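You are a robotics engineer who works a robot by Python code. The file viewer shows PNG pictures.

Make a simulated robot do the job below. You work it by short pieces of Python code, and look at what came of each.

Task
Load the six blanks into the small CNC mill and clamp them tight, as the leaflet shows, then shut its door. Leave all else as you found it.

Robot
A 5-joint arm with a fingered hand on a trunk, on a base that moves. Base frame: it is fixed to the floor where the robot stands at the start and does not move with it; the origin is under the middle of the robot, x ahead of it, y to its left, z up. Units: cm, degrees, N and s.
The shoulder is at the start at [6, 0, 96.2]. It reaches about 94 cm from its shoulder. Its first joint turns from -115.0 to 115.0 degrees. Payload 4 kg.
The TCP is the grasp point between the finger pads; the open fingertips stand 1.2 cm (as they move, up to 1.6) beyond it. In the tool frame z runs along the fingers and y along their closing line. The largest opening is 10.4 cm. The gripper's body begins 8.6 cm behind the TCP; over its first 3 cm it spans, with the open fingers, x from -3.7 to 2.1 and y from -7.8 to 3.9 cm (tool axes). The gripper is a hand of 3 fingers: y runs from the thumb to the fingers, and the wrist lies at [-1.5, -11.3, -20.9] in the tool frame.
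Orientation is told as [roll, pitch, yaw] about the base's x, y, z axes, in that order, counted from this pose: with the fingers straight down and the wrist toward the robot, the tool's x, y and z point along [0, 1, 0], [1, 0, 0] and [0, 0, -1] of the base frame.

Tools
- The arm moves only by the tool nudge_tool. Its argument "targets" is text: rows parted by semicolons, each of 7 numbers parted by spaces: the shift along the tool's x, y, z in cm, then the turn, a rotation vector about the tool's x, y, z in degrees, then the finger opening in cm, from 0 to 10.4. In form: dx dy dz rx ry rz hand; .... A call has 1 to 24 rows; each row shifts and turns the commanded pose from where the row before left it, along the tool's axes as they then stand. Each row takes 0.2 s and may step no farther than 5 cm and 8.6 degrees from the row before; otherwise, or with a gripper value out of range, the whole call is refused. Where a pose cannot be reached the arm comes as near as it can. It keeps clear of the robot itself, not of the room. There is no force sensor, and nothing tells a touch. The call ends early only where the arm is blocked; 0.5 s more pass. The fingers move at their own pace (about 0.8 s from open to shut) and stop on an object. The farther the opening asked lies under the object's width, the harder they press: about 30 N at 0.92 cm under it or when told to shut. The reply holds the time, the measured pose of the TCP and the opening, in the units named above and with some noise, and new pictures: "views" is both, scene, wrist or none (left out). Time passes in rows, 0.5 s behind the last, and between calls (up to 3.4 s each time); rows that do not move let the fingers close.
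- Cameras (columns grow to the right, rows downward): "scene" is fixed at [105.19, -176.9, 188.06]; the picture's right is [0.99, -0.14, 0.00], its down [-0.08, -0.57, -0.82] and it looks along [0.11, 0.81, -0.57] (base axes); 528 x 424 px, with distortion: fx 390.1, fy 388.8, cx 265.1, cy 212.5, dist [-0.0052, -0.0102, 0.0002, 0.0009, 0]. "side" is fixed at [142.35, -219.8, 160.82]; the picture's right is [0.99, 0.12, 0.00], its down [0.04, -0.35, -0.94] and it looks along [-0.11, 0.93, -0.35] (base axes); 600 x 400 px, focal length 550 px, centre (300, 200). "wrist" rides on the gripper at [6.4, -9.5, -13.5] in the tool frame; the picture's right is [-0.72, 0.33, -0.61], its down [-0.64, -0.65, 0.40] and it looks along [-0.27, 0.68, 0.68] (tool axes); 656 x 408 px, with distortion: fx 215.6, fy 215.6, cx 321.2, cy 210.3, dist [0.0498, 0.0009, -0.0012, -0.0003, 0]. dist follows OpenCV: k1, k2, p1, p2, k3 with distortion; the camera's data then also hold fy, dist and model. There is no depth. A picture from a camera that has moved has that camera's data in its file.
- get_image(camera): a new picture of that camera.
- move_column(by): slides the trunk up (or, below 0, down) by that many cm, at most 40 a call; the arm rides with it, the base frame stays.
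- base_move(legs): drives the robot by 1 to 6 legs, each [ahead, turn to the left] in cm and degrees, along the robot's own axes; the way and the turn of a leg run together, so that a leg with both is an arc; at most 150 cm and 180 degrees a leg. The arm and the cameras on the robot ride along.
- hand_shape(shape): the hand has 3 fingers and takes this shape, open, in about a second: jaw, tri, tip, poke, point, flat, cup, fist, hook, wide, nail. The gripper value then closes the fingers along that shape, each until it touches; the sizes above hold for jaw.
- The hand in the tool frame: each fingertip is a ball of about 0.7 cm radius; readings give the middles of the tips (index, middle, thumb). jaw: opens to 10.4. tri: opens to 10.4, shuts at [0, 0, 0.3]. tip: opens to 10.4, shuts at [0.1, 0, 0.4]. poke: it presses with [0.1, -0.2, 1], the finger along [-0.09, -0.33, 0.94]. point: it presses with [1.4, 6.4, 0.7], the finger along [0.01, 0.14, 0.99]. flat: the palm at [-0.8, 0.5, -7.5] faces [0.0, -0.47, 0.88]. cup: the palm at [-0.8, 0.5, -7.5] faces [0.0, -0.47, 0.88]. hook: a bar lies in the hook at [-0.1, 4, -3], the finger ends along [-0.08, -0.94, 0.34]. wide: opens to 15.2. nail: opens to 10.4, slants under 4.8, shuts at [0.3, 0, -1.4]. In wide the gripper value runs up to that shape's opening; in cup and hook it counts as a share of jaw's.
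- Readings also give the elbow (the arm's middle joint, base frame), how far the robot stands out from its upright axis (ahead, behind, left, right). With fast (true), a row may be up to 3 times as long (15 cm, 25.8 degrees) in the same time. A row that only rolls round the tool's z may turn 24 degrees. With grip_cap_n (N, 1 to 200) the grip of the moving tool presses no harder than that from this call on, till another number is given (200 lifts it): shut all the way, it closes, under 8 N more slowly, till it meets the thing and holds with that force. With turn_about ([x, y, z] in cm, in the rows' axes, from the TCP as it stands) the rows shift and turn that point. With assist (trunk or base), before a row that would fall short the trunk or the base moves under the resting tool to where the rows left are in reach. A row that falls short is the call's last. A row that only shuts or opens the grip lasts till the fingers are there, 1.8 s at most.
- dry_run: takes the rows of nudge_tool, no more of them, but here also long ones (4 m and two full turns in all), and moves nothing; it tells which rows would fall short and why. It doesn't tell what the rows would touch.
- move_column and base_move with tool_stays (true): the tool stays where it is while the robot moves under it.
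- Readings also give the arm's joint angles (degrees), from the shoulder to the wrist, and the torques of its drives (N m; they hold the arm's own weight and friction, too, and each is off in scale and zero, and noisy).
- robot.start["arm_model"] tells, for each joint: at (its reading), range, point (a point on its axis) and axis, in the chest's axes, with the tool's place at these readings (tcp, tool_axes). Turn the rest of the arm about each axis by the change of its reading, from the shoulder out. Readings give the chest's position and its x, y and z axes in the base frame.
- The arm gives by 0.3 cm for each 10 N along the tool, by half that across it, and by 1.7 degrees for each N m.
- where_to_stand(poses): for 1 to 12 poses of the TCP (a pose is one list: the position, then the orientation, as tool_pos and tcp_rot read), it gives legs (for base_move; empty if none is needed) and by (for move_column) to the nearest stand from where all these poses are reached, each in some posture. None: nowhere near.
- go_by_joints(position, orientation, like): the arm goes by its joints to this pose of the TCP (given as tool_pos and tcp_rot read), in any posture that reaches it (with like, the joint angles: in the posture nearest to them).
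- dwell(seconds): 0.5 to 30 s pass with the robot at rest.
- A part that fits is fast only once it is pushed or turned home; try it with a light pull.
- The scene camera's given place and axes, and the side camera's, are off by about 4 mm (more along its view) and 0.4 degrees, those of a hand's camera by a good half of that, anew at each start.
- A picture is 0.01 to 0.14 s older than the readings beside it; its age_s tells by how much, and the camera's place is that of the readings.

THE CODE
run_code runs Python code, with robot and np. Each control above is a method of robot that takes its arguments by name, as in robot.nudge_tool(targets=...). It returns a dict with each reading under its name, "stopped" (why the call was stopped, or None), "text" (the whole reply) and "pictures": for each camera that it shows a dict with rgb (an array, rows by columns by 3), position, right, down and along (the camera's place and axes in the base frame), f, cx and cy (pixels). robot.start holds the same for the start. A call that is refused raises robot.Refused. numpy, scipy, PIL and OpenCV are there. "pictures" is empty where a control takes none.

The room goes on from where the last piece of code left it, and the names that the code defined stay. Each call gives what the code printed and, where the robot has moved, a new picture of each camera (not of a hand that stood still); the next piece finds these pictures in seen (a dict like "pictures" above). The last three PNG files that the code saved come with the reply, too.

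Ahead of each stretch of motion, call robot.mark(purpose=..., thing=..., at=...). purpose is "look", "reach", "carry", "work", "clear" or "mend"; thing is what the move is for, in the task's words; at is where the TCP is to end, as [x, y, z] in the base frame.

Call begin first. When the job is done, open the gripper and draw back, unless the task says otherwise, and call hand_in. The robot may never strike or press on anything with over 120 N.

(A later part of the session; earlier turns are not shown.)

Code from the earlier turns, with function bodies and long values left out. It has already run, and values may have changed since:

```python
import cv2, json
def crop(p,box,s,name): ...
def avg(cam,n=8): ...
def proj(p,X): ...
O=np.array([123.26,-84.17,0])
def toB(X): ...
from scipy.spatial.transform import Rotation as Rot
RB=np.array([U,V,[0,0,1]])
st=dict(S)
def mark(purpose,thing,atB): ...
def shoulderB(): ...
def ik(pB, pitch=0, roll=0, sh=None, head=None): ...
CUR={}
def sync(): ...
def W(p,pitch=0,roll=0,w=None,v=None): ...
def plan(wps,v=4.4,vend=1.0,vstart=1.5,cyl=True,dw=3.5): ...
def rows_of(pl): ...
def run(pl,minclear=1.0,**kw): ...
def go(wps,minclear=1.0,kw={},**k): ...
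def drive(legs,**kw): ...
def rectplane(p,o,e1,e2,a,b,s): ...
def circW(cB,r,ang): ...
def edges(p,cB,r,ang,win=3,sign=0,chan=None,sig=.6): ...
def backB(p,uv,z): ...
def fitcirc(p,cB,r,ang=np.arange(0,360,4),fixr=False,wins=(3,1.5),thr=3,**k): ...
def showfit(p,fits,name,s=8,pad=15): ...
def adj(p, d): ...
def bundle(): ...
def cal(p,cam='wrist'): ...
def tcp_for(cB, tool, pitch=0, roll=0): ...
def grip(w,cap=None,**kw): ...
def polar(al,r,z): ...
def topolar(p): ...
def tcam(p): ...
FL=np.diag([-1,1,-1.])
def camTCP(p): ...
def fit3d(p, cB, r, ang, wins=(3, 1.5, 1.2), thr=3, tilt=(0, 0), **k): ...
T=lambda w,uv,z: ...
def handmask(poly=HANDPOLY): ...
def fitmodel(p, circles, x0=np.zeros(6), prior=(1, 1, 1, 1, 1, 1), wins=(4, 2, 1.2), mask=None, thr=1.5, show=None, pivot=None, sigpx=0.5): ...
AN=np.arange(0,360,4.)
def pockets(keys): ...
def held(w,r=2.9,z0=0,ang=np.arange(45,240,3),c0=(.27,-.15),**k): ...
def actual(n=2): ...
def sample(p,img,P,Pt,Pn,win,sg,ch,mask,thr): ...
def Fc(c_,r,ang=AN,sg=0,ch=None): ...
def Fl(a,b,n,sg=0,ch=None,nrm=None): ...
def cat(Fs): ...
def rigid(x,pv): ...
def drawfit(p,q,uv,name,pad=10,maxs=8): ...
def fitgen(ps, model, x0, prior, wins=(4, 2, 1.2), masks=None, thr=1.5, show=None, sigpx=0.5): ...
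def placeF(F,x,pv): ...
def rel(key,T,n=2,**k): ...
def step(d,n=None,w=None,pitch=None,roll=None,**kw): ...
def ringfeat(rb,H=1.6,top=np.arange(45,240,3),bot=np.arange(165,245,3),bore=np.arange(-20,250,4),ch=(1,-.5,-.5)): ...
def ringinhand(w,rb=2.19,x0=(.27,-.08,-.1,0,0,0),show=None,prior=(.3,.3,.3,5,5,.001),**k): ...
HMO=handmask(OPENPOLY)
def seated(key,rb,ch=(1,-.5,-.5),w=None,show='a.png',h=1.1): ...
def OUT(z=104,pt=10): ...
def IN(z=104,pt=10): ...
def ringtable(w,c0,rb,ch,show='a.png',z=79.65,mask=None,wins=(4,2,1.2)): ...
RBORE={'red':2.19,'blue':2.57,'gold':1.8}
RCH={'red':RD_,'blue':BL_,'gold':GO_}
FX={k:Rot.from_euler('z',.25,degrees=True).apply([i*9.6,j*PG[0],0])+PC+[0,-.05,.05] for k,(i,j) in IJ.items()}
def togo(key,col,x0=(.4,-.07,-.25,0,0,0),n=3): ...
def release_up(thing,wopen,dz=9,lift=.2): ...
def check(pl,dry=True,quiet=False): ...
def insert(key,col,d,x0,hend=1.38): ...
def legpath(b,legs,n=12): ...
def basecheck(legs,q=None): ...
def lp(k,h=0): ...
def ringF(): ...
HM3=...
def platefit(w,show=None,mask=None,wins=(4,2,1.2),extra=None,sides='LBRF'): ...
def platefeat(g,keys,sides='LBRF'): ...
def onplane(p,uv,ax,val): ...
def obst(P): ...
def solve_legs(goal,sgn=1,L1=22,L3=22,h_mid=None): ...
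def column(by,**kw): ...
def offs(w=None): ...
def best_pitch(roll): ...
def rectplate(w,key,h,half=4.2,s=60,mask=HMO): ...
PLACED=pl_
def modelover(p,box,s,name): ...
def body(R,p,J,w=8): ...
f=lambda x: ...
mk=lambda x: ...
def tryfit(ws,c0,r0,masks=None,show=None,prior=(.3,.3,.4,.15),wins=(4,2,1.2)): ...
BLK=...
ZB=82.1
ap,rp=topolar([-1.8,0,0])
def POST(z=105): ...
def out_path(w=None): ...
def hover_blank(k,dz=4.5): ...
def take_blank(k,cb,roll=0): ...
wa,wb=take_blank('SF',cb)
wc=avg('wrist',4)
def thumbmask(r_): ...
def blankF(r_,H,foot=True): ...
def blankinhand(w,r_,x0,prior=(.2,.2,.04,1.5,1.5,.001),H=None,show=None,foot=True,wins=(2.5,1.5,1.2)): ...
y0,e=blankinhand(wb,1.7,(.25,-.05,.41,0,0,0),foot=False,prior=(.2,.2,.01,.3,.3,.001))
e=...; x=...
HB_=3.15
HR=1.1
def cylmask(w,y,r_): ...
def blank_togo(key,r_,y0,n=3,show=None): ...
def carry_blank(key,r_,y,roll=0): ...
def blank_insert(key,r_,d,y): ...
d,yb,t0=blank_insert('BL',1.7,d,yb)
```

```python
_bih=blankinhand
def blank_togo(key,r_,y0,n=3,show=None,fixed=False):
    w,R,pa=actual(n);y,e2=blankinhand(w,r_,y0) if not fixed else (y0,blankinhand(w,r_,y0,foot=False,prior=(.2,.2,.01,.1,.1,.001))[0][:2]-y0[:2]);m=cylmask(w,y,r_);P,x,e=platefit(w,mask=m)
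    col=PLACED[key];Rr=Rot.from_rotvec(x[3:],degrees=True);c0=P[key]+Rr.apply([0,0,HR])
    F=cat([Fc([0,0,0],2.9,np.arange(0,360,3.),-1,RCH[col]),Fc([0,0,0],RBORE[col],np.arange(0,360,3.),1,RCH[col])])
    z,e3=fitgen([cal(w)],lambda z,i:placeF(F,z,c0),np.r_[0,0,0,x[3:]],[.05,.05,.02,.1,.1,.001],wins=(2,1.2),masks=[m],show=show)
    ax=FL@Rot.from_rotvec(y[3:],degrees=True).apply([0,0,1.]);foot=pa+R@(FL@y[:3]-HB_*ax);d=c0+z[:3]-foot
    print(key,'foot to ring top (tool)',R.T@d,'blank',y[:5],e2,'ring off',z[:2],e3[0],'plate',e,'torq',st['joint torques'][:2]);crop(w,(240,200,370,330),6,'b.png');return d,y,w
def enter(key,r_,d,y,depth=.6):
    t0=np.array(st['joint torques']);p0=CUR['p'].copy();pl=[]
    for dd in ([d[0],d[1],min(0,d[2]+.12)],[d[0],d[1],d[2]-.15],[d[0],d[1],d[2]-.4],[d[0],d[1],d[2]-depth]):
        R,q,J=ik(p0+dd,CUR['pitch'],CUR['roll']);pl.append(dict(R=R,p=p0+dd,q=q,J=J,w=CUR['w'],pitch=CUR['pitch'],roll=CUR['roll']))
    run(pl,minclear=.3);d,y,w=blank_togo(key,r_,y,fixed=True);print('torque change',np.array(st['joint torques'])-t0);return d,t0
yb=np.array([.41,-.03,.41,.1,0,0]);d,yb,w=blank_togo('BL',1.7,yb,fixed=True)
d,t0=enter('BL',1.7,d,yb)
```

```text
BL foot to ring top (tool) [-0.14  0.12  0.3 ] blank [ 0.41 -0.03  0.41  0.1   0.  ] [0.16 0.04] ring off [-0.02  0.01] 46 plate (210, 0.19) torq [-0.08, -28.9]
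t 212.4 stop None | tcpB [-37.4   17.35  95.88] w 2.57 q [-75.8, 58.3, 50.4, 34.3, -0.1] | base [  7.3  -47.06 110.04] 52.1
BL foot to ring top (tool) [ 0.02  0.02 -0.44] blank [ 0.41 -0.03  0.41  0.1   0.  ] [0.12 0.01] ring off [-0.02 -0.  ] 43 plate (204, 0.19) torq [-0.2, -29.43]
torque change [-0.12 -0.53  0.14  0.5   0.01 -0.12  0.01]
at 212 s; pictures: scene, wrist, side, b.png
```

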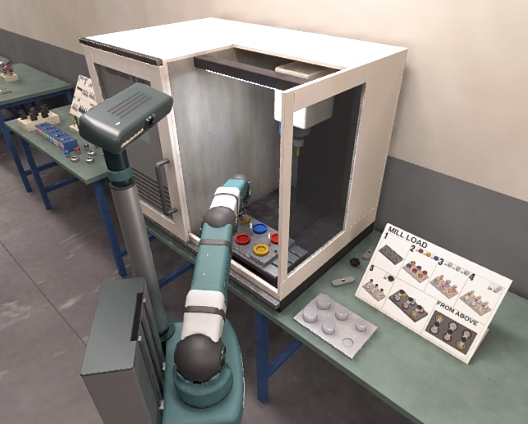

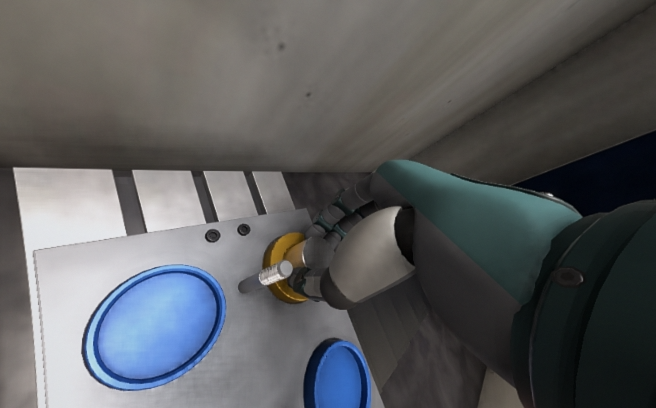

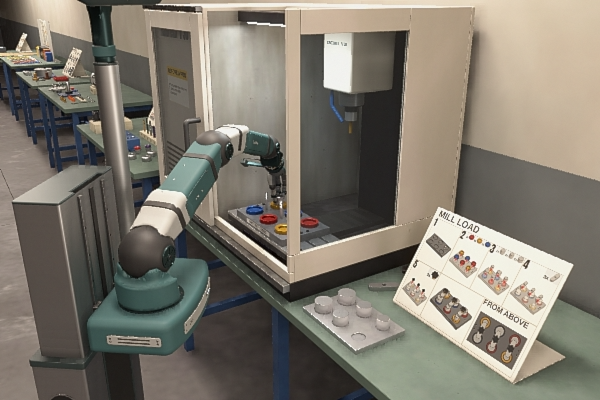

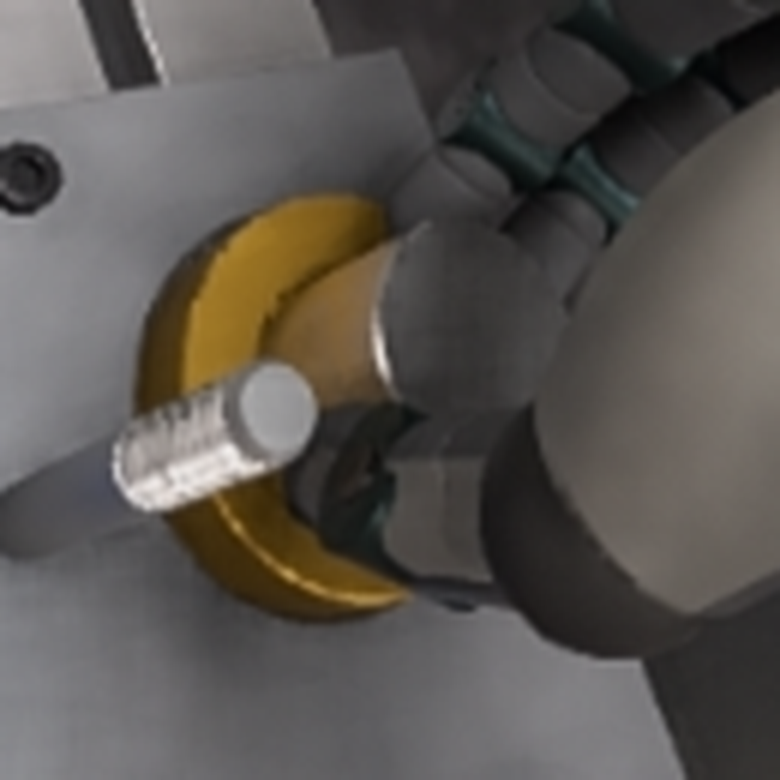

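```python
step([0,0,-.42],1);d,yb,w=blank_togo('BL',1.7,yb,fixed=True);print(np.array(st['joint torques'])-t0)
assert d[2]>.6
BIN={}
def let_go_blank(key,r_,extra=1.0):
    p0=CUR['p'].copy();ro=CUR['roll'];mark('clear','blank',p0+[0,0,6.5])
    run(plan([W(p0+[0,0,.1],0,ro,w=2*r_+extra,v=.5),W(p0+[0,0,2],0,ro,v=1.6),W(p0+[-.3,-.1,6.5],0,ro)],vstart=.5,vend=2),minclear=.3)
    BIN[key]=r_;w=avg('wrist',3);P,x,e=platefit(w,mask=HMO)
    z,e2=fitgen([cal(w)],lambda z,i:cat([Fc(P[key]+z[:3],r_-.03,np.arange(0,360,3.),0)]),[0,0,3.5],[.06,.06,.4],wins=(3,1.5,1.2),masks=[HMO],show='a.png');print(key,'blank top over plate',z,e2);return w
w43=let_go_blank('BL',1.7)
```

```text
t 213.0 stop None | tcpB [-37.34  17.29  95.64] w 2.61 q [-75.8, 58.3, 51.0, 33.6, -0.1] | base [  7.3  -47.06 110.05] 52.1
BL foot to ring top (tool) [ 0.02  0.06 -0.72] blank [ 0.41 -0.03  0.41  0.1   0.  ] [0.08 0.06] ring off [-0.01  0.  ] 41 plate (201, 0.12) torq [0.68, -24.64]
[ 0.76  4.26  0.15  2.38  0.02  0.8  -0.1 ]
t 215.3 stop None | tcpB [-37.45  17.26 101.96] w 4.4 q [-75.9, 55.4, 45.8, 41.8, 0.0] | base [  7.3  -47.06 110.04] 52.1
BL blank top over plate [ 0.07 -0.07  3.67] (85, 0.22)
at 215 s; pictures: scene, wrist, side, b.png, a.png
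```

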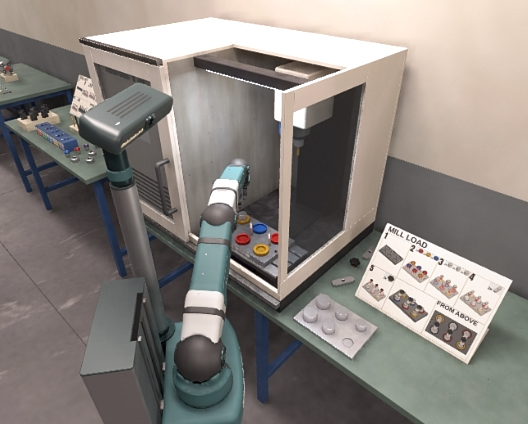

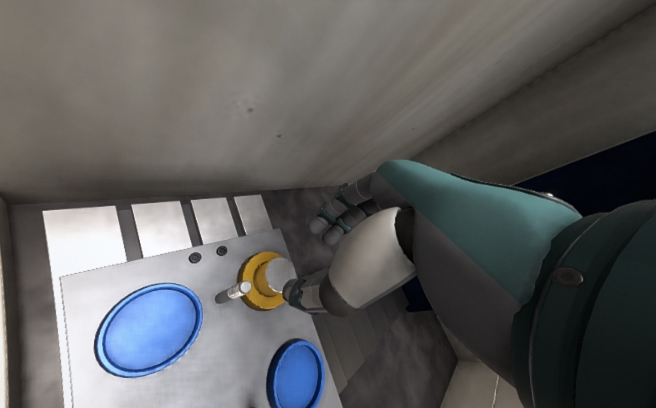

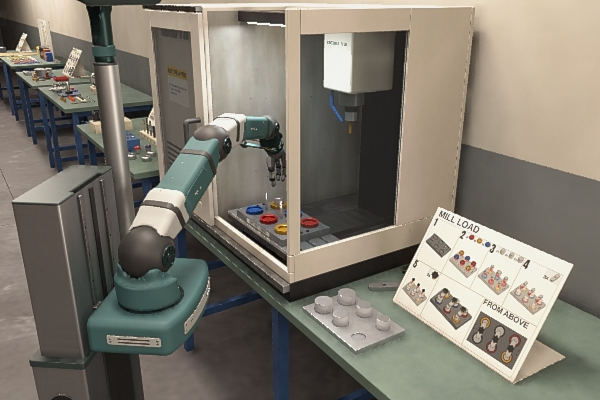

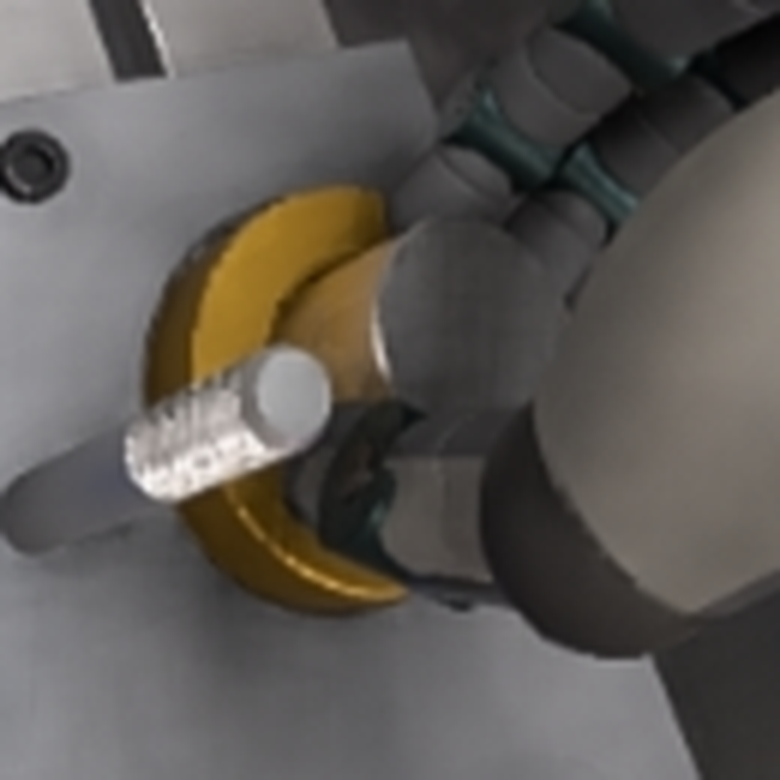

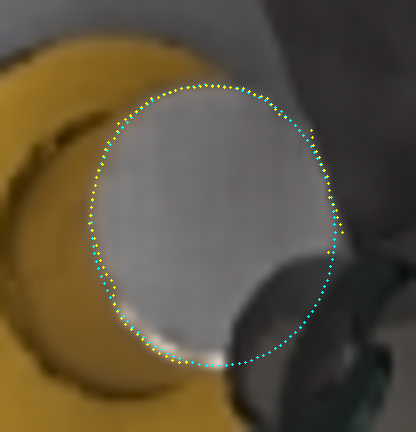

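```python
_pf=platefit
def platefit(w,show=None,mask=None,**k):
    m=(HM3 if mask is None else mask).copy();p=cal(w)
    for key,r_ in BIN.items():
        P=np.vstack([circW(FX[key]+[0,0,h],r_+.2,AN) for h in(1.1,3.6)])
        if ((P-p['position'])@p['along']).min()>3: cv2.fillConvexPoly(m,cv2.convexHull(np.clip(proj(p,P),-2000,2000).round().astype(np.int32)),1)
    return _pf(w,show=show,mask=m,**k)
def fetch_blank(k,key,roll=0):
    r_=BLK[k][1];cb,w=hover_blank(k) if roll==0 else hover_blank(k,roll=roll)
    assert np.hypot(*(cb[:2]-BLK[k][0]))<.4
    wa,wb=take_blank(k,cb,roll);R,pa=camTCP(wb);pa=(pa+toB(st['tool_pos']))/2
    t0=FL@(R.T@(np.r_[cb[:2],ZB]-pa));tl=Rot.align_vectors([FL@(R.T@[0,0,1.])],[[0,0,1.]])[0].as_rotvec(degrees=True)
    y,e=blankinhand(wb,r_,np.r_[t0,tl],foot=False,prior=(.2,.2,.01,.2,.2,.001));print('in hand',t0,y,e)
    mark('carry','blank',FX[key]+[0,0,4]);go([W(CUR['p']+[0,0,1.5],0,roll,v=1.2),W(CUR['p']+[0,0,6],0,roll)],vstart=.6,vend=2,minclear=.5)
    y,e=blankinhand(avg('wrist',3),r_,y,show='c.png');print('lifted',y,e,st['width']);assert 2*r_-1.2<st['width'] and e[1]<.4
    carry_blank(key,r_,y,roll)
    return blank_togo(key,r_,y,show='a.png')
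d,yb,w44=fetch_blank('LF','BM')
```

```text
21 rows; q [-77. -16.  56. -14.   0.] [-37.  50. 142.  37.   0.] ok clear 3.8 ('right wall', 'finger', 11) every row is in reach
(True, np.float64(3.8213635306091804))
t 220.2 stop None | tcpB [ 7.96  4.8  86.92] w 6.82 q [-39.8, 26.3, 130.0, -13.2, 0.3] | base [  7.3  -47.06 110.04] 52.1
LF [ 8.61  5.1  82.13  2.5 ] (73, 0.21) offs [-0.17 -0.22  0.33]
t 221.3 stop None | tcpB [ 8.52  5.13 81.74] w 6.4 q [-39.2, 35.2, 128.2, -20.3, -0.2] | base [  7.3  -47.06 110.04] 52.1
t 222.4 stop None | tcpB [ 8.48  5.16 81.71] w 4.26 q [-39.3, 35.3, 128.1, -20.2, -0.1] | base [  7.3  -47.06 110.04] 52.1
tips [[0.61, 2.88, 0.36], [-1.09, 2.91, 0.33], [0.02, -2.83, 0.24]]
in hand [ 0.19 -0.14  0.33] [ 0.02  0.05  0.33  0.24  0.08 -0.  ] (55, 0.21)
t 223.6 stop None | tcpB [ 8.62  5.13 87.78] w 4.17 q [-39.2, 24.9, 129.9, -11.7, -0.2] | base [  7.3  -47.06 110.03] 52.1
lifted [ 0.05 -0.03  0.29  0.9   0.38  0.  ] (111, 0.11) 4.17
21 rows; q [-70. -17.  70. -11.   0.] [-38.  46. 142.  31.   0.] ok clear 4.1 ('right wall', 'finger', 7) every row is in reach
(True, np.float64(4.0538134712149745))
t 228.1 stop None | tcpB [-27.61  17.59  97.35] w 4.2 q [-69.5, 45.4, 71.8, 26.0, 0.2] | base [  7.3  -47.06 110.04] 52.1
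BM foot to ring top (tool) [-0.1  -0.03  0.91] blank [ 0.15 -0.03  0.29  1.26  1.38] (101, 0.1) ring off [ 0.01 -0.02] 63 plate (360, 0.2) torq [0.0, -27.51]
at 228 s; pictures: scene, wrist, side, c.png, a.png, b.png
```

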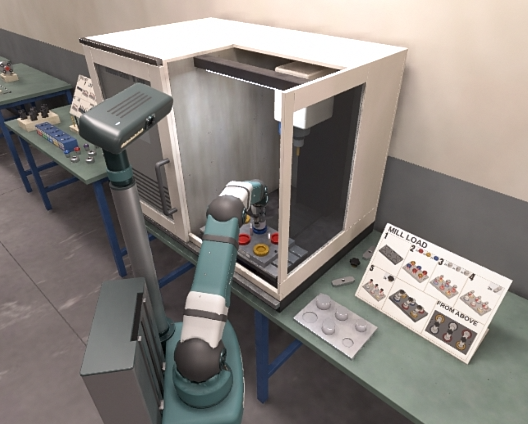

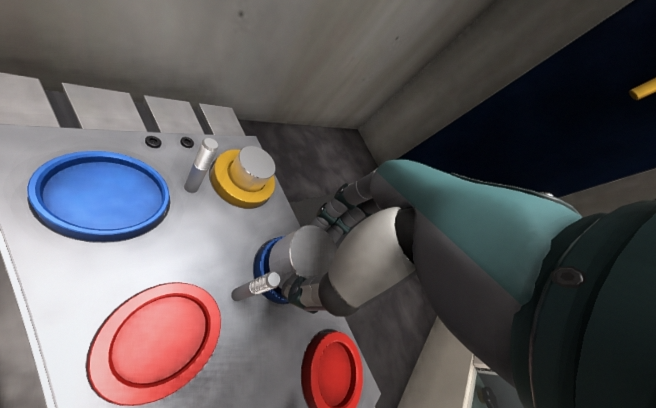

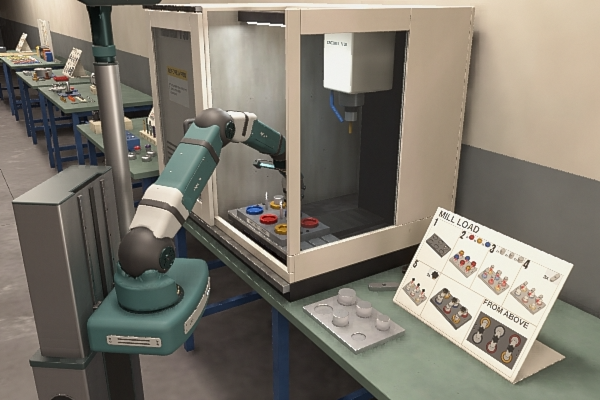

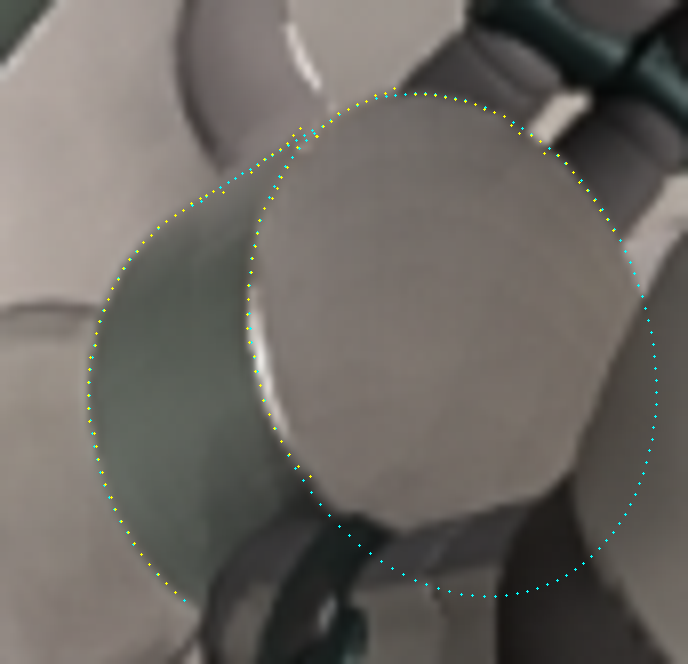

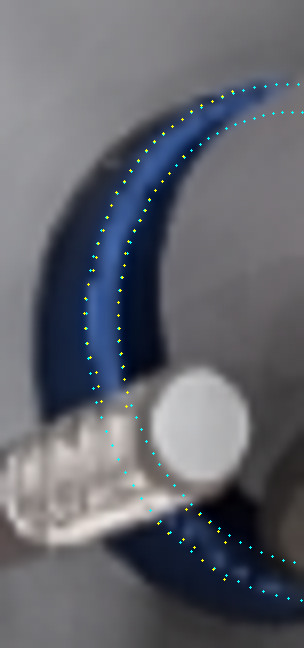

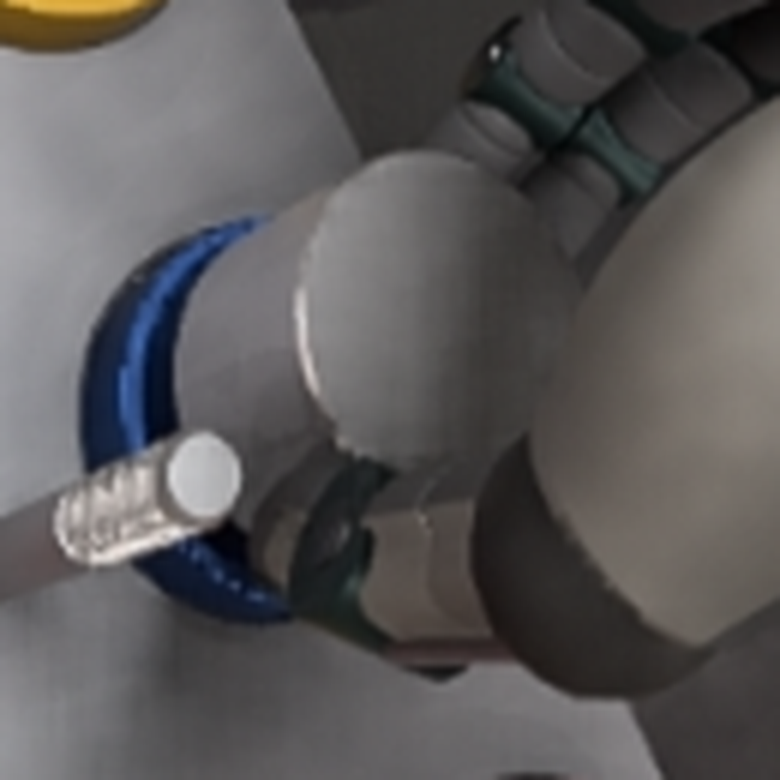

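```python
def seat_blank(key,r_,d,y):
    step([d[0],d[1],d[2]+.2],2)
    d,y,w=blank_togo(key,r_,y,fixed=True)
    assert np.hypot(*d[:2])<.25
    d,t0=enter(key,r_,d,y,depth=.9);return d
d=seat_blank('BM',2.5,d,yb)
if d[2]>.58: w45=let_go_blank('BM',2.5,.8)
```

```text
t 228.8 stop None | tcpB [-27.51  17.77  96.69] w 4.2 q [-69.5, 46.2, 71.7, 25.2, 0.1] | base [  7.3  -47.06 110.04] 52.1
BM foot to ring top (tool) [-0.   -0.19  0.2 ] blank [ 0.15 -0.03  0.29  1.26  1.38] [-0. -0.] ring off [-0.   -0.02] 52 plate (352, 0.22) torq [-0.1, -27.54]
t 229.9 stop None | tcpB [-27.62  17.52  95.71] w 4.18 q [-69.5, 46.6, 72.7, 23.6, 0.2] | base [  7.3  -47.06 110.06] 52.1
BM foot to ring top (tool) [-0.06  0.01 -0.81] blank [ 0.15 -0.03  0.29  1.26  1.38] [ 0.01 -0.  ] ring off [-0.01  0.03] 19 plate (333, 0.19) torq [0.98, -20.47]
torque change [ 1.08  7.07  0.03  3.17  0.02  1.31 -0.16]
t 232.0 stop None | tcpB [-27.82  17.55 101.78] w 5.72 q [-69.7, 42.9, 68.8, 31.4, 0.3] | base [  7.3  -47.06 110.04] 52.1
BM blank top over plate [0.05 0.03 3.52] (84, 0.15)
at 232 s; pictures: scene, wrist, side, b.png, a.png
```

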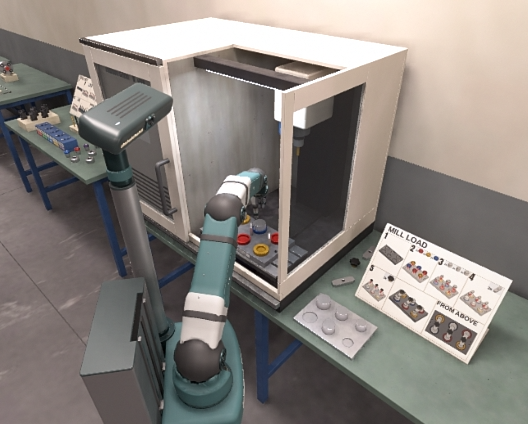

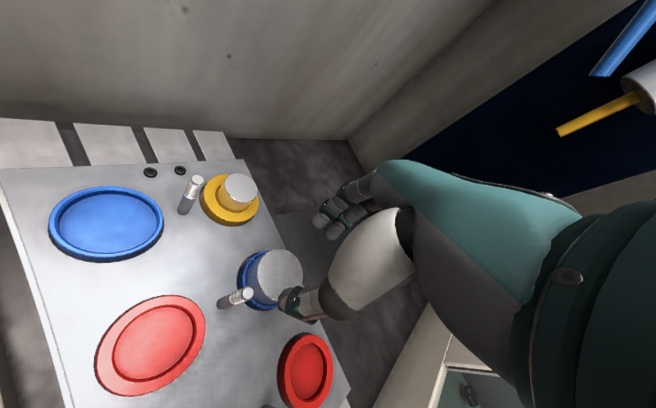

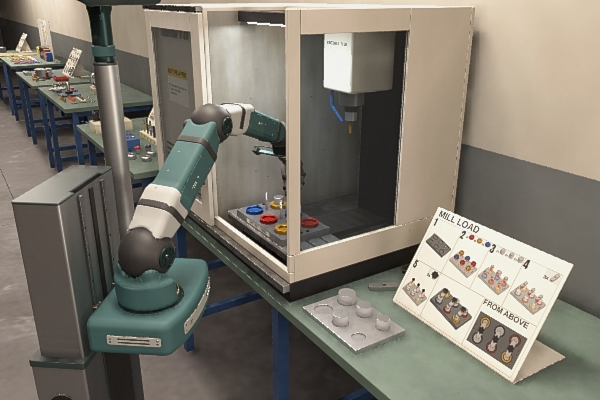

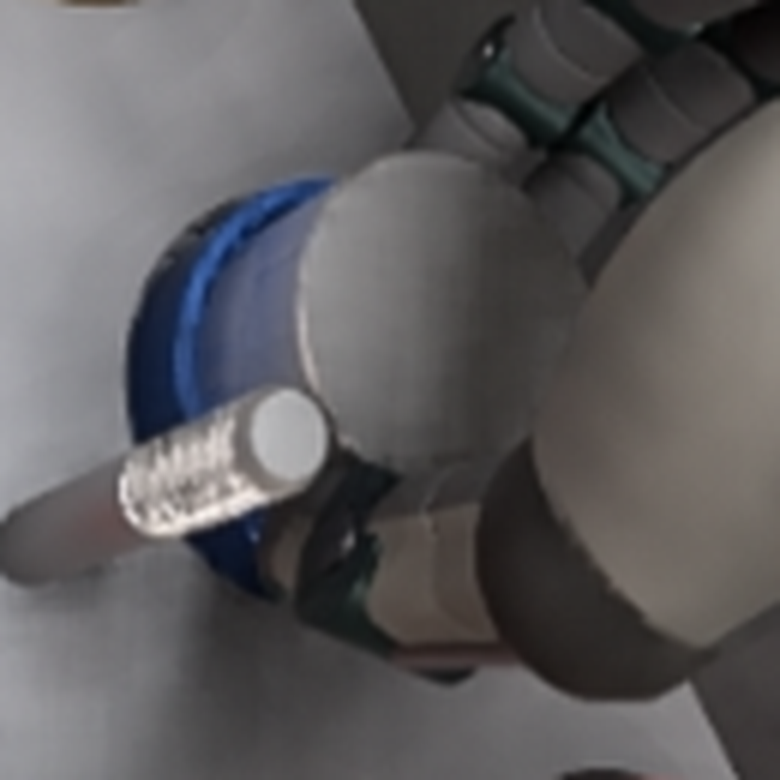

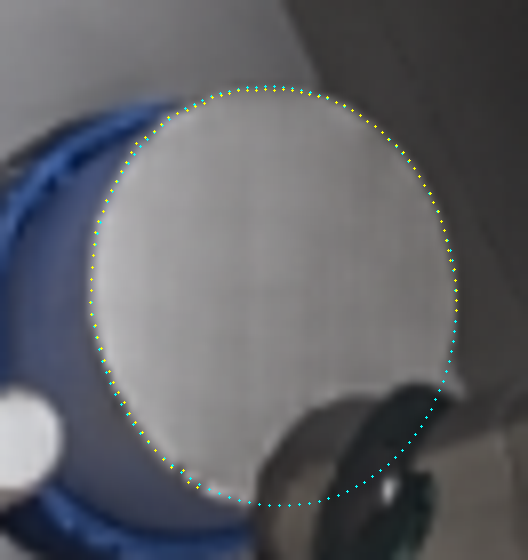

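```python
def seat_blank(key,r_,d,y):
    step([d[0],d[1],d[2]+.2],2)
    d,y,w=blank_togo(key,r_,y,fixed=True)
    assert np.hypot(*d[:2])<.25
    d,t0=enter(key,r_,d,y,depth=.82);return d
d,yb,w46=fetch_blank('MF','BR')
assert np.hypot(*d[:2])<.6 and -1.3<d[2]<-.3
d=seat_blank('BR',2.1,d,yb)
if d[2]>.55: w47=let_go_blank('BR',2.1,.8)
import os
for f in ('c.png',): os.remove(f)
```

```text
19 rows; q [-70. -16.  76. -13.   0.] [-30.  39. 143.  30.   0.] ok clear 3.7 ('right wall', 'finger', 8) every row is in reach
(True, np.float64(3.6879439520947424))
t 236.2 stop None | tcpB [16.11  5.05 86.44] w 6.08 q [-30.2, 27.2, 129.5, -13.8, 0.1] | base [  7.3  -47.06 110.04] 52.1
MF [16.27  5.28 82.13  2.11] (79, 0.15) offs [ 0.1  -0.1  -0.05]
t 237.2 stop None | tcpB [16.1   5.35 81.7 ] w 5.68 q [-30.1, 35.7, 127.5, -20.2, -0.1] | base [  7.3  -47.06 110.04] 52.1
t 238.5 stop None | tcpB [16.11  5.34 81.7 ] w 3.4 q [-30.1, 35.7, 127.5, -20.2, -0.1] | base [  7.3  -47.06 110.04] 52.1
tips [[0.71, 2.36, 0.35], [-1.09, 2.27, 0.39], [-0.02, -2.63, 0.37]]
in hand [ 0.2  -0.03  0.45] [ 0.21 -0.08  0.45 -0.18  0.17  0.  ] (61, 0.28)
t 239.8 stop None | tcpB [16.12  5.32 87.77] w 3.38 q [-30.1, 25.5, 128.9, -11.4, 0.0] | base [  7.3  -47.06 110.04] 52.1
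lifted [ 0.18 -0.03  0.42 -1.34  1.84  0.  ] (103, 0.12) 3.38
20 rows; q [-65. -16.  84. -10.   0.] [-30.  38. 143.  31.   0.] ok clear 1.3 ('right wall', 'fore', 19) every row is in reach
(True, np.float64(1.25471626461432))
t 244.1 stop None | tcpB [-18.25  17.79  97.09] w 3.35 q [-62.6, 38.1, 85.4, 19.5, 0.1] | base [  7.3  -47.06 110.04] 52.1
BR foot to ring top (tool) [-0.22 -0.02  0.89] blank [ 0.2  -0.14  0.42  1.08  1.84] (110, 0.11) ring off [0.03 0.01] 65 plate (379, 0.31) torq [-0.33, -24.3]
t 244.8 stop None | tcpB [-18.03  17.59  96.44] w 3.35 q [-62.5, 38.5, 85.9, 18.6, -0.1] | base [  7.3  -47.06 110.04] 52.1
BR foot to ring top (tool) [-0.09  0.06  0.19] blank [ 0.2  -0.14  0.42  1.08  1.84] [ 0. -0.] ring off [0.03 0.01] 44 plate (376, 0.32) torq [0.1, -24.1]
t 245.9 stop None | tcpB [-17.87  17.96  95.61] w 3.38 q [-62.3, 39.5, 85.8, 17.6, -0.2] | base [  7.31 -47.07 110.1 ] 52.1
BR foot to ring top (tool) [ 0.    0.02 -0.63] blank [ 0.2  -0.14  0.42  1.08  1.84] [-0.05  0.  ] ring off [0.07 0.08] 45 plate (339, 0.32) torq [1.93, -20.3]
torque change [ 1.83  3.8  -0.12  1.06 -0.03  0.4  -0.12]
t 248.6 stop None | tcpB [-18.3   17.86 101.87] w 4.84 q [-62.7, 34.9, 82.4, 25.6, 0.1] | base [  7.3  -47.06 110.13] 52.1
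BR blank top over plate [ 0.1  -0.    3.85] (84, 0.11)
at 249 s; pictures: scene, wrist, side, b.png, a.png
```

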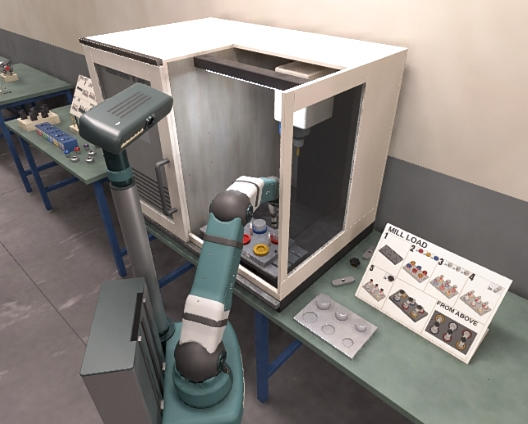

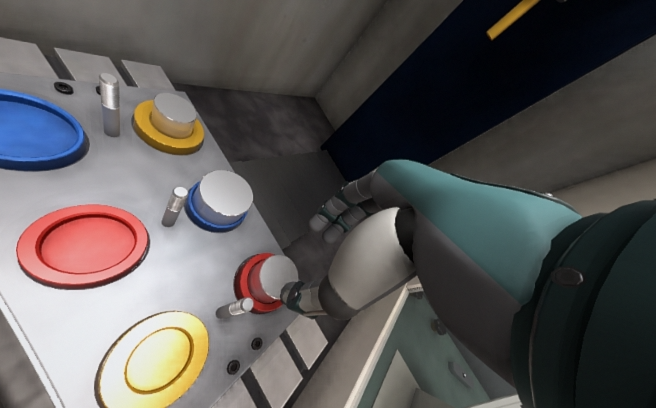

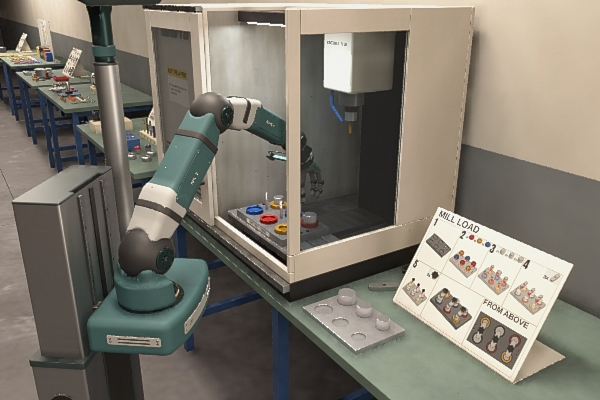

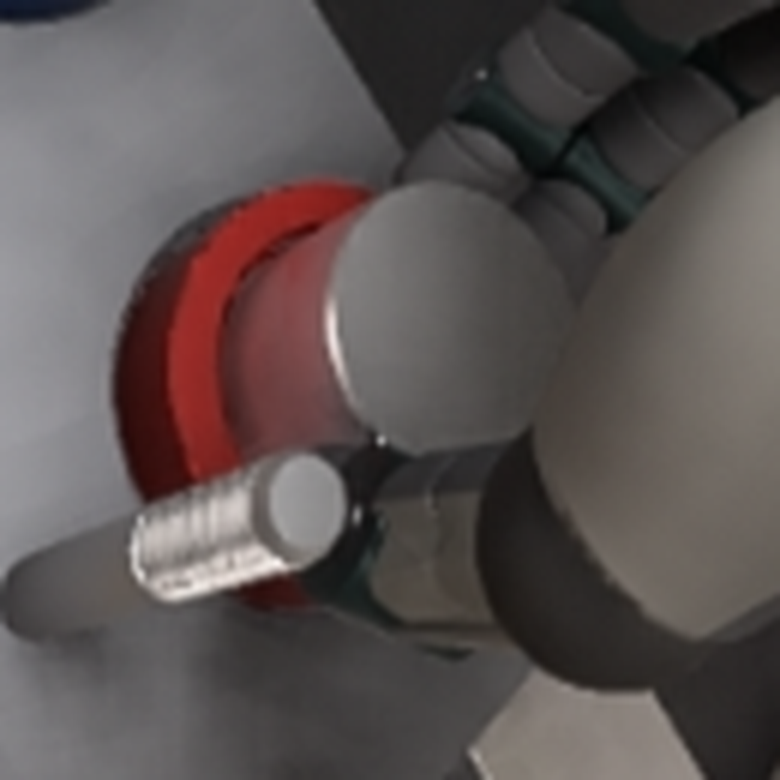

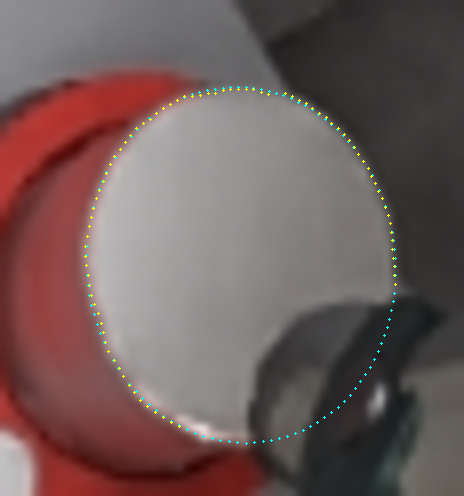

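```python
d,yb,w48=fetch_blank('LB','FL')
assert np.hypot(*d[:2])<.6 and -1.3<d[2]<-.3
d=seat_blank('FL',2.5,d,yb)
if d[2]>.55: w49=let_go_blank('FL',2.5,.8)
for f in ('c.png',): os.remove(f)
```

```text
19 rows; q [-65. -16.  88.  -5.   0.] [-38.  35. 141.  31.   0.] ok clear 0.7 ('right wall', 'cam', 17) every row is in reach
(True, np.float64(0.6695773521746391))
Traceback (most recent call last):
  File "code84", line 1, in <module>
    d,yb,w48=fetch_blank('LB','FL')
             ~~~~~~~~~~~^^^^^^^^^^^
  File "code81", line 9, in fetch_blank
    r_=BLK[k][1];cb,w=hover_blank(k) if roll==0 else hover_blank(k,roll=roll)
                      ~~~~~~~~~~~^^^
  File "code74", line 9, in hover_blank
    pl=plan(out_path(2*r_+2)+mid+[W(g+[0,0,3],v=4.4),W(g,v=2.5)],vend=1);print(check(pl));run(pl,minclear=.8)
                                                                                          ~~~^^^^^^^^^^^^^^^^
  File "code12", line 78, in run
    assert ok and cl>minclear,('not run',ok,cl)
           ^^^^^^^^^^^^^^^^^^
AssertionError: ('not run', True, np.float64(0.6695773521746391))
at 249 s; pictures: scene, wrist, side
```

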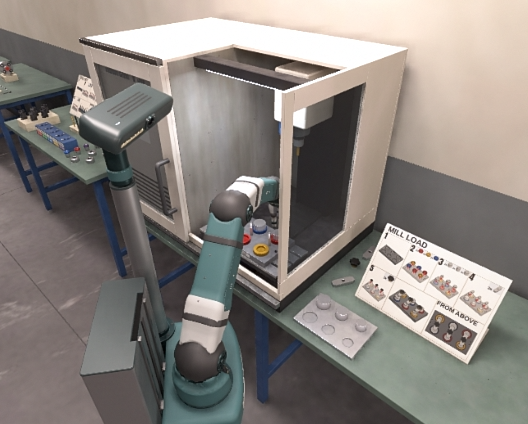

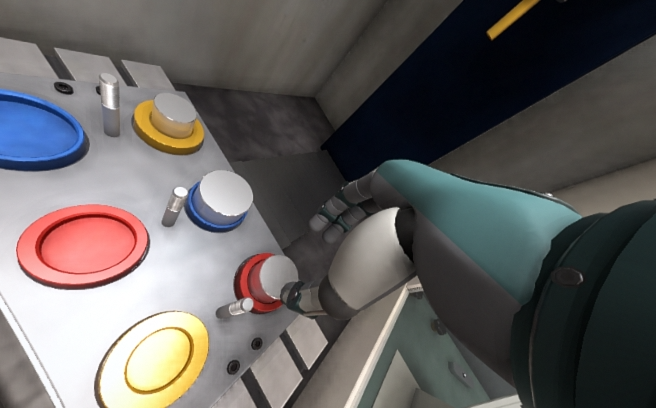

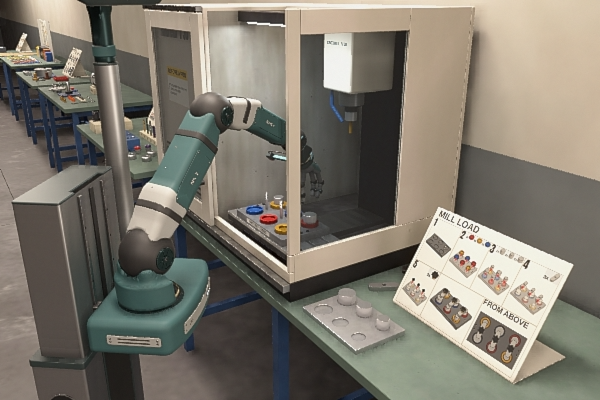

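```python
def hover_blank(k,dz=4.5,roll=0):
    c_,r_=BLK[k];g=tcp_for([*c_,ZB+dz],[-.25,-.05,0],0,roll)
    if k=='LB': g=g+[.5,0,0]
    al,r=topolar(g);mark('reach','blank',g)
    mid=[W(polar(min(al+6,93),max(37,r-12),99),4,roll*.7)] if al<88 else [W(polar(91,36,101),6,0),W(polar(al-2.5,r-6,93),1,0)]
    pl=plan(out_path(2*r_+2)+mid+[W(g+[.6*(k=='LB'),0,3],0,roll,v=4.4),W(g,0,roll,v=2)],vend=1);print(check(pl));run(pl,minclear=.8)
    w=avg('wrist',4);x,e=tryfit([w],[*c_,ZB],r_-.03,prior=(.3,.3,.05,.02),show='a.png',wins=(3,2,1.2));print(k,x,e,'offs',offs(w));return x[:3],w
def carry_blank(key,r_,y,roll=0):
    g=tcp_for(FX[key]+[0,0,HR+.7+HB_],FL@y[:3],0,roll);al,r=topolar(g);a0,r0=topolar(CUR['p']);mark('carry','blank',g)
    first=[W(polar(min(a0+5,93),max(37,r0-12),99),4,roll*.7)] if a0<88 else [W(polar(a0-2,r0-6,93),1,0),W(polar(91,36,101),6,0)]
    zt=102.8 if key[0]=='B' else 102
    pl=plan(first+[W(polar(ap,33,105),11,roll*.7),W(polar(max(al+1,118.5),47,103.8),2,roll),W(polar(al+.7,r-2.5,zt),0,roll),W(g+[0,0,3],0,roll,v=2.5),W(g,0,roll,v=1.4)],vstart=2,vend=.5);print(check(pl));run(pl,minclear=.5)
d,yb,w48=fetch_blank('LB','FL')
assert np.hypot(*d[:2])<.6 and -1.3<d[2]<-.3
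d=seat_blank('FL',2.5,d,yb)
if d[2]>.55: w49=let_go_blank('FL',2.5,.8)
for f in ('c.png',): os.remove(f)
```

```text
20 rows; q [-65. -16.  88.  -5.   0.] [-36.  35. 142.  30.   0.] ok clear 1.1 ('right wall', 'cam', 19) every row is in reach
(True, np.float64(1.074816071462691))
t 253.1 stop None | tcpB [ 8.62 13.16 86.56] w 6.85 q [-38.9, 34.9, 113.3, -5.1, -0.1] | base [  7.31 -47.07 110.13] 52.1
LB [ 8.51 13.31 82.09  2.46] (84, 0.23) offs [ 0.02  0.08 -0.  ]
t 254.0 stop None | tcpB [ 8.38 13.36 81.73] w 6.51 q [-39.2, 41.8, 111.8, -10.4, 0.2] | base [  7.31 -47.07 110.13] 52.1
t 255.3 stop None | tcpB [ 8.37 13.34 81.76] w 4.11 q [-39.2, 41.7, 111.9, -10.5, 0.1] | base [  7.31 -47.07 110.13] 52.1
tips [[0.57, 2.92, 0.38], [-1.15, 2.81, 0.41], [0.02, -2.88, 0.3]]
in hand [ 0.17 -0.04  0.3 ] [ 0.01 -0.06  0.3   0.08 -0.    0.  ] (53, 0.15)
t 256.6 stop None | tcpB [ 8.43 13.41 87.65] w 4.11 q [-39.1, 33.9, 112.9, -3.7, 0.1] | base [  7.31 -47.07 110.13] 52.1
lifted [ 0.05 -0.05  0.25  0.75 -0.02  0.  ] (105, 0.19) 4.11
24 rows; q [-81. -16.  75.  -3.   0.] [-36.  43. 142.  31.   0.] ok clear 1.5 ('right wall', 'cam', 0) every row is in reach
(True, np.float64(1.5440259665360427))
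t 261.7 stop None | tcpB [-37.15   8.29  97.03] w 4.11 q [-80.2, 43.3, 76.2, 23.5, 0.1] | base [  7.31 -47.07 110.13] 52.1
FL foot to ring top (tool) [ 0.03 -0.22  0.6 ] blank [ 0.11  0.03  0.25 -1.55  0.54] (113, 0.1) ring off [ 0.02 -0.04] 84 plate (97, 0.19) torq [-0.09, -25.44]
t 262.5 stop None | tcpB [-37.14   8.15  96.57] w 4.07 q [-80.3, 43.3, 76.9, 22.8, 0.2] | base [  7.31 -47.07 110.13] 52.1
FL foot to ring top (tool) [-0.1   0.05  0.26] blank [ 0.11  0.03  0.25 -1.55  0.54] [ 0. -0.] ring off [ 0.02 -0.03] 44 plate (91, 0.13) torq [-0.37, -25.84]
t 263.5 stop None | tcpB [-37.11   8.24  95.87] w 4.07 q [-80.2, 44.0, 77.2, 21.7, 0.1] | base [  7.31 -47.07 110.13] 52.1
FL foot to ring top (tool) [ 0.01  0.13 -0.49] blank [ 0.11  0.03  0.25 -1.55  0.54] [-0.02 -0.  ] ring off [-0.02  0.03] 23 plate (76, 0.1) torq [0.38, -22.43]
torque change [ 0.75  3.41 -0.01  1.94  0.01  0.27 -0.07]
at 264 s; pictures: scene, wrist, side, a.png, b.png
```

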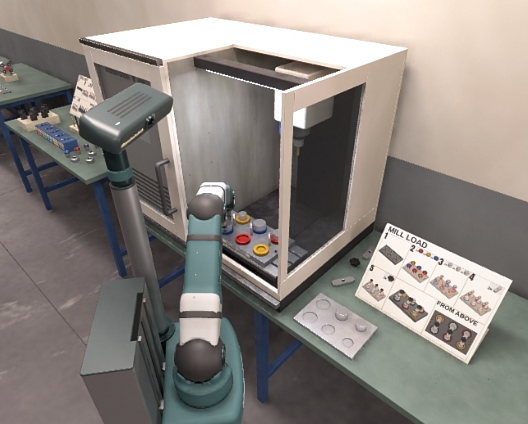

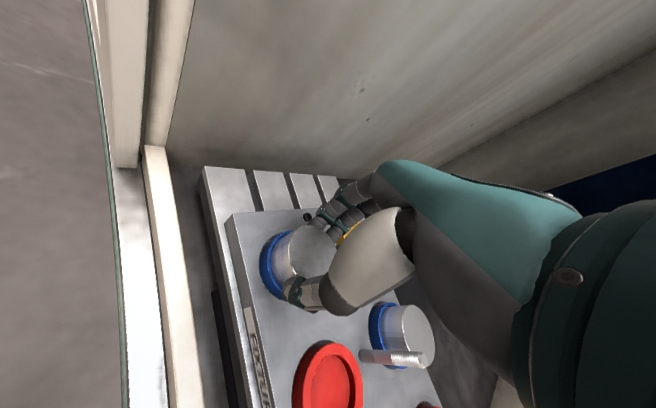

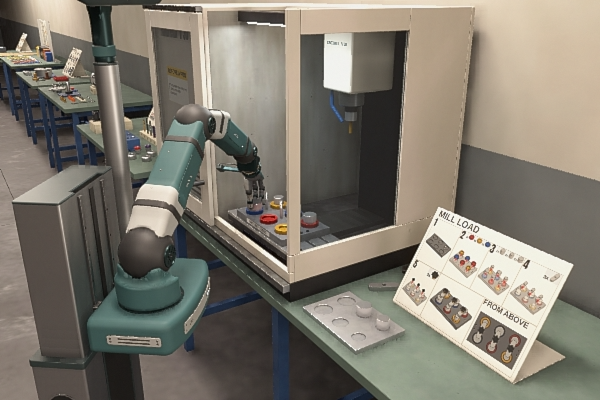

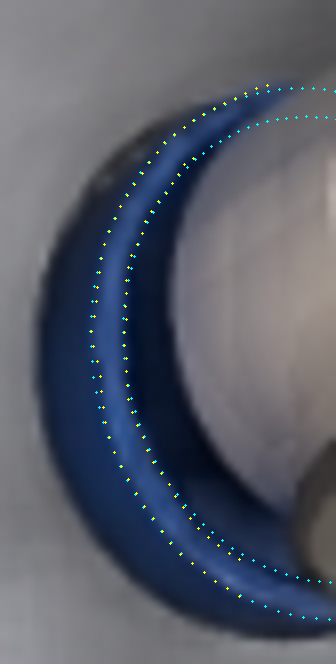

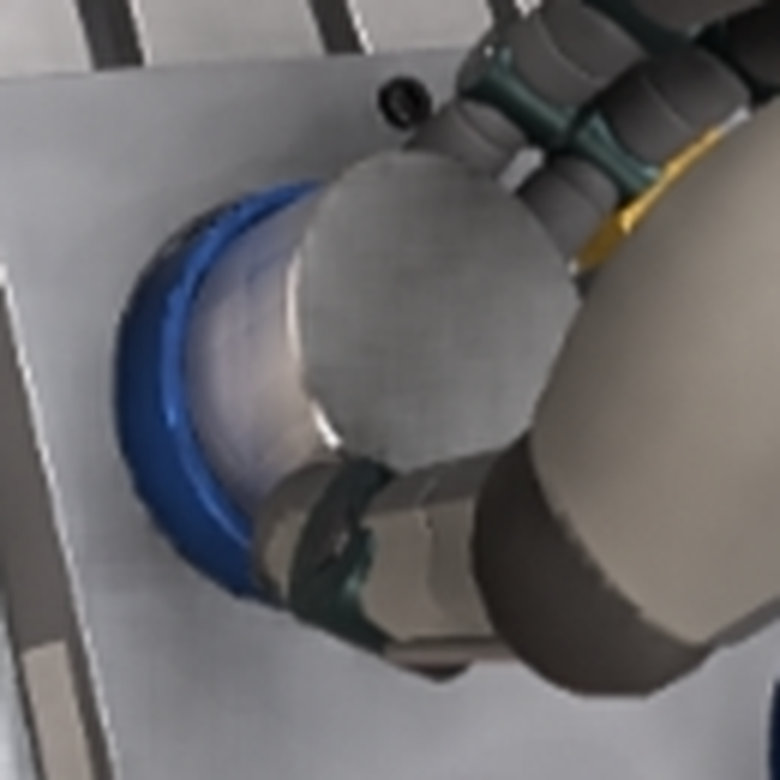

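```python
import inspect
mark('carry','blank',CUR['p']+[-.06,.08,-.2])
step([-.06,.08,-.2],1)
d,_,w=blank_togo('FL',2.5,yb,fixed=True);print(d)
```

```text
t 264.0 stop None | tcpB [-37.12   8.3   95.84] w 4.08 q [-80.2, 44.3, 76.8, 21.8, 0.0] | base [  7.31 -47.07 110.05] 52.1
FL foot to ring top (tool) [ 0.07  0.04 -0.65] blank [ 0.11  0.03  0.25 -1.55  0.54] [-0.04  0.02] ring off [-0.01  0.02] 25 plate (77, 0.12) torq [1.14, -20.58]
[-0.08 -0.01  0.65]
at 264 s; pictures: scene, wrist, side, b.png
```

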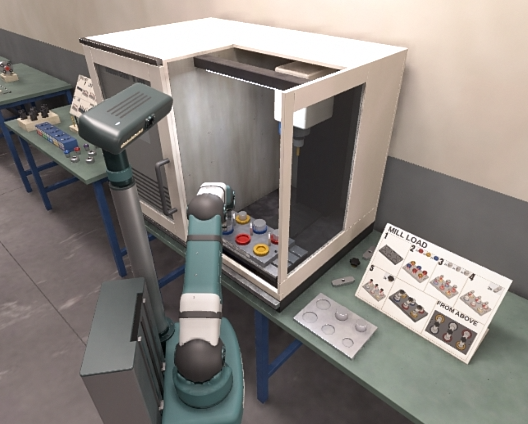

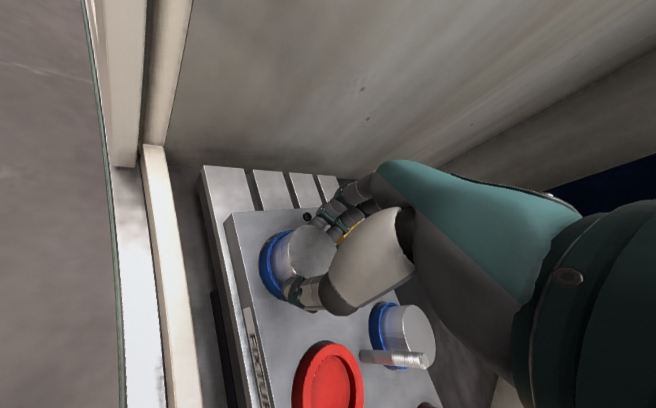

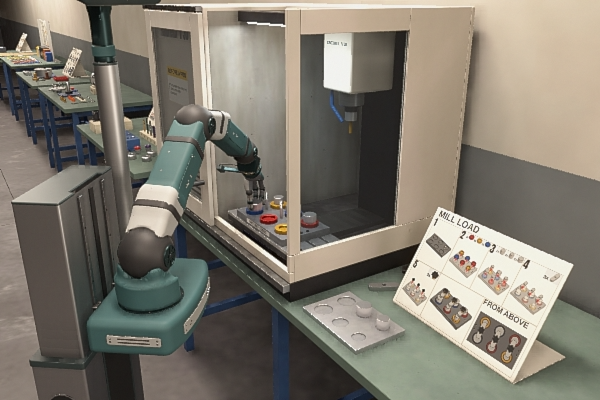

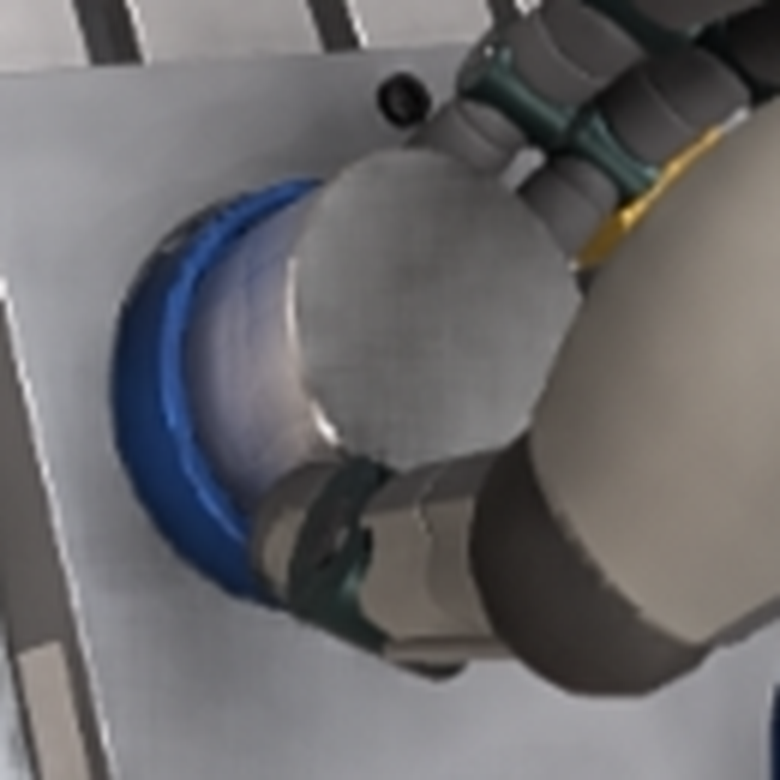

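```python
w=let_go_blank('FL',2.5,.8);crop(w,(170,170,430,400),3,'b.png')
```

```text
t 266.1 stop None | tcpB [-37.55   8.25 102.1 ] w 5.76 q [-80.6, 40.2, 72.8, 29.9, 0.4] | base [  7.31 -47.07 110.01] 52.1
FL blank top over plate [0.02 0.08 3.59] (80, 0.1)
at 266 s; pictures: scene, wrist, side, a.png, b.png
```

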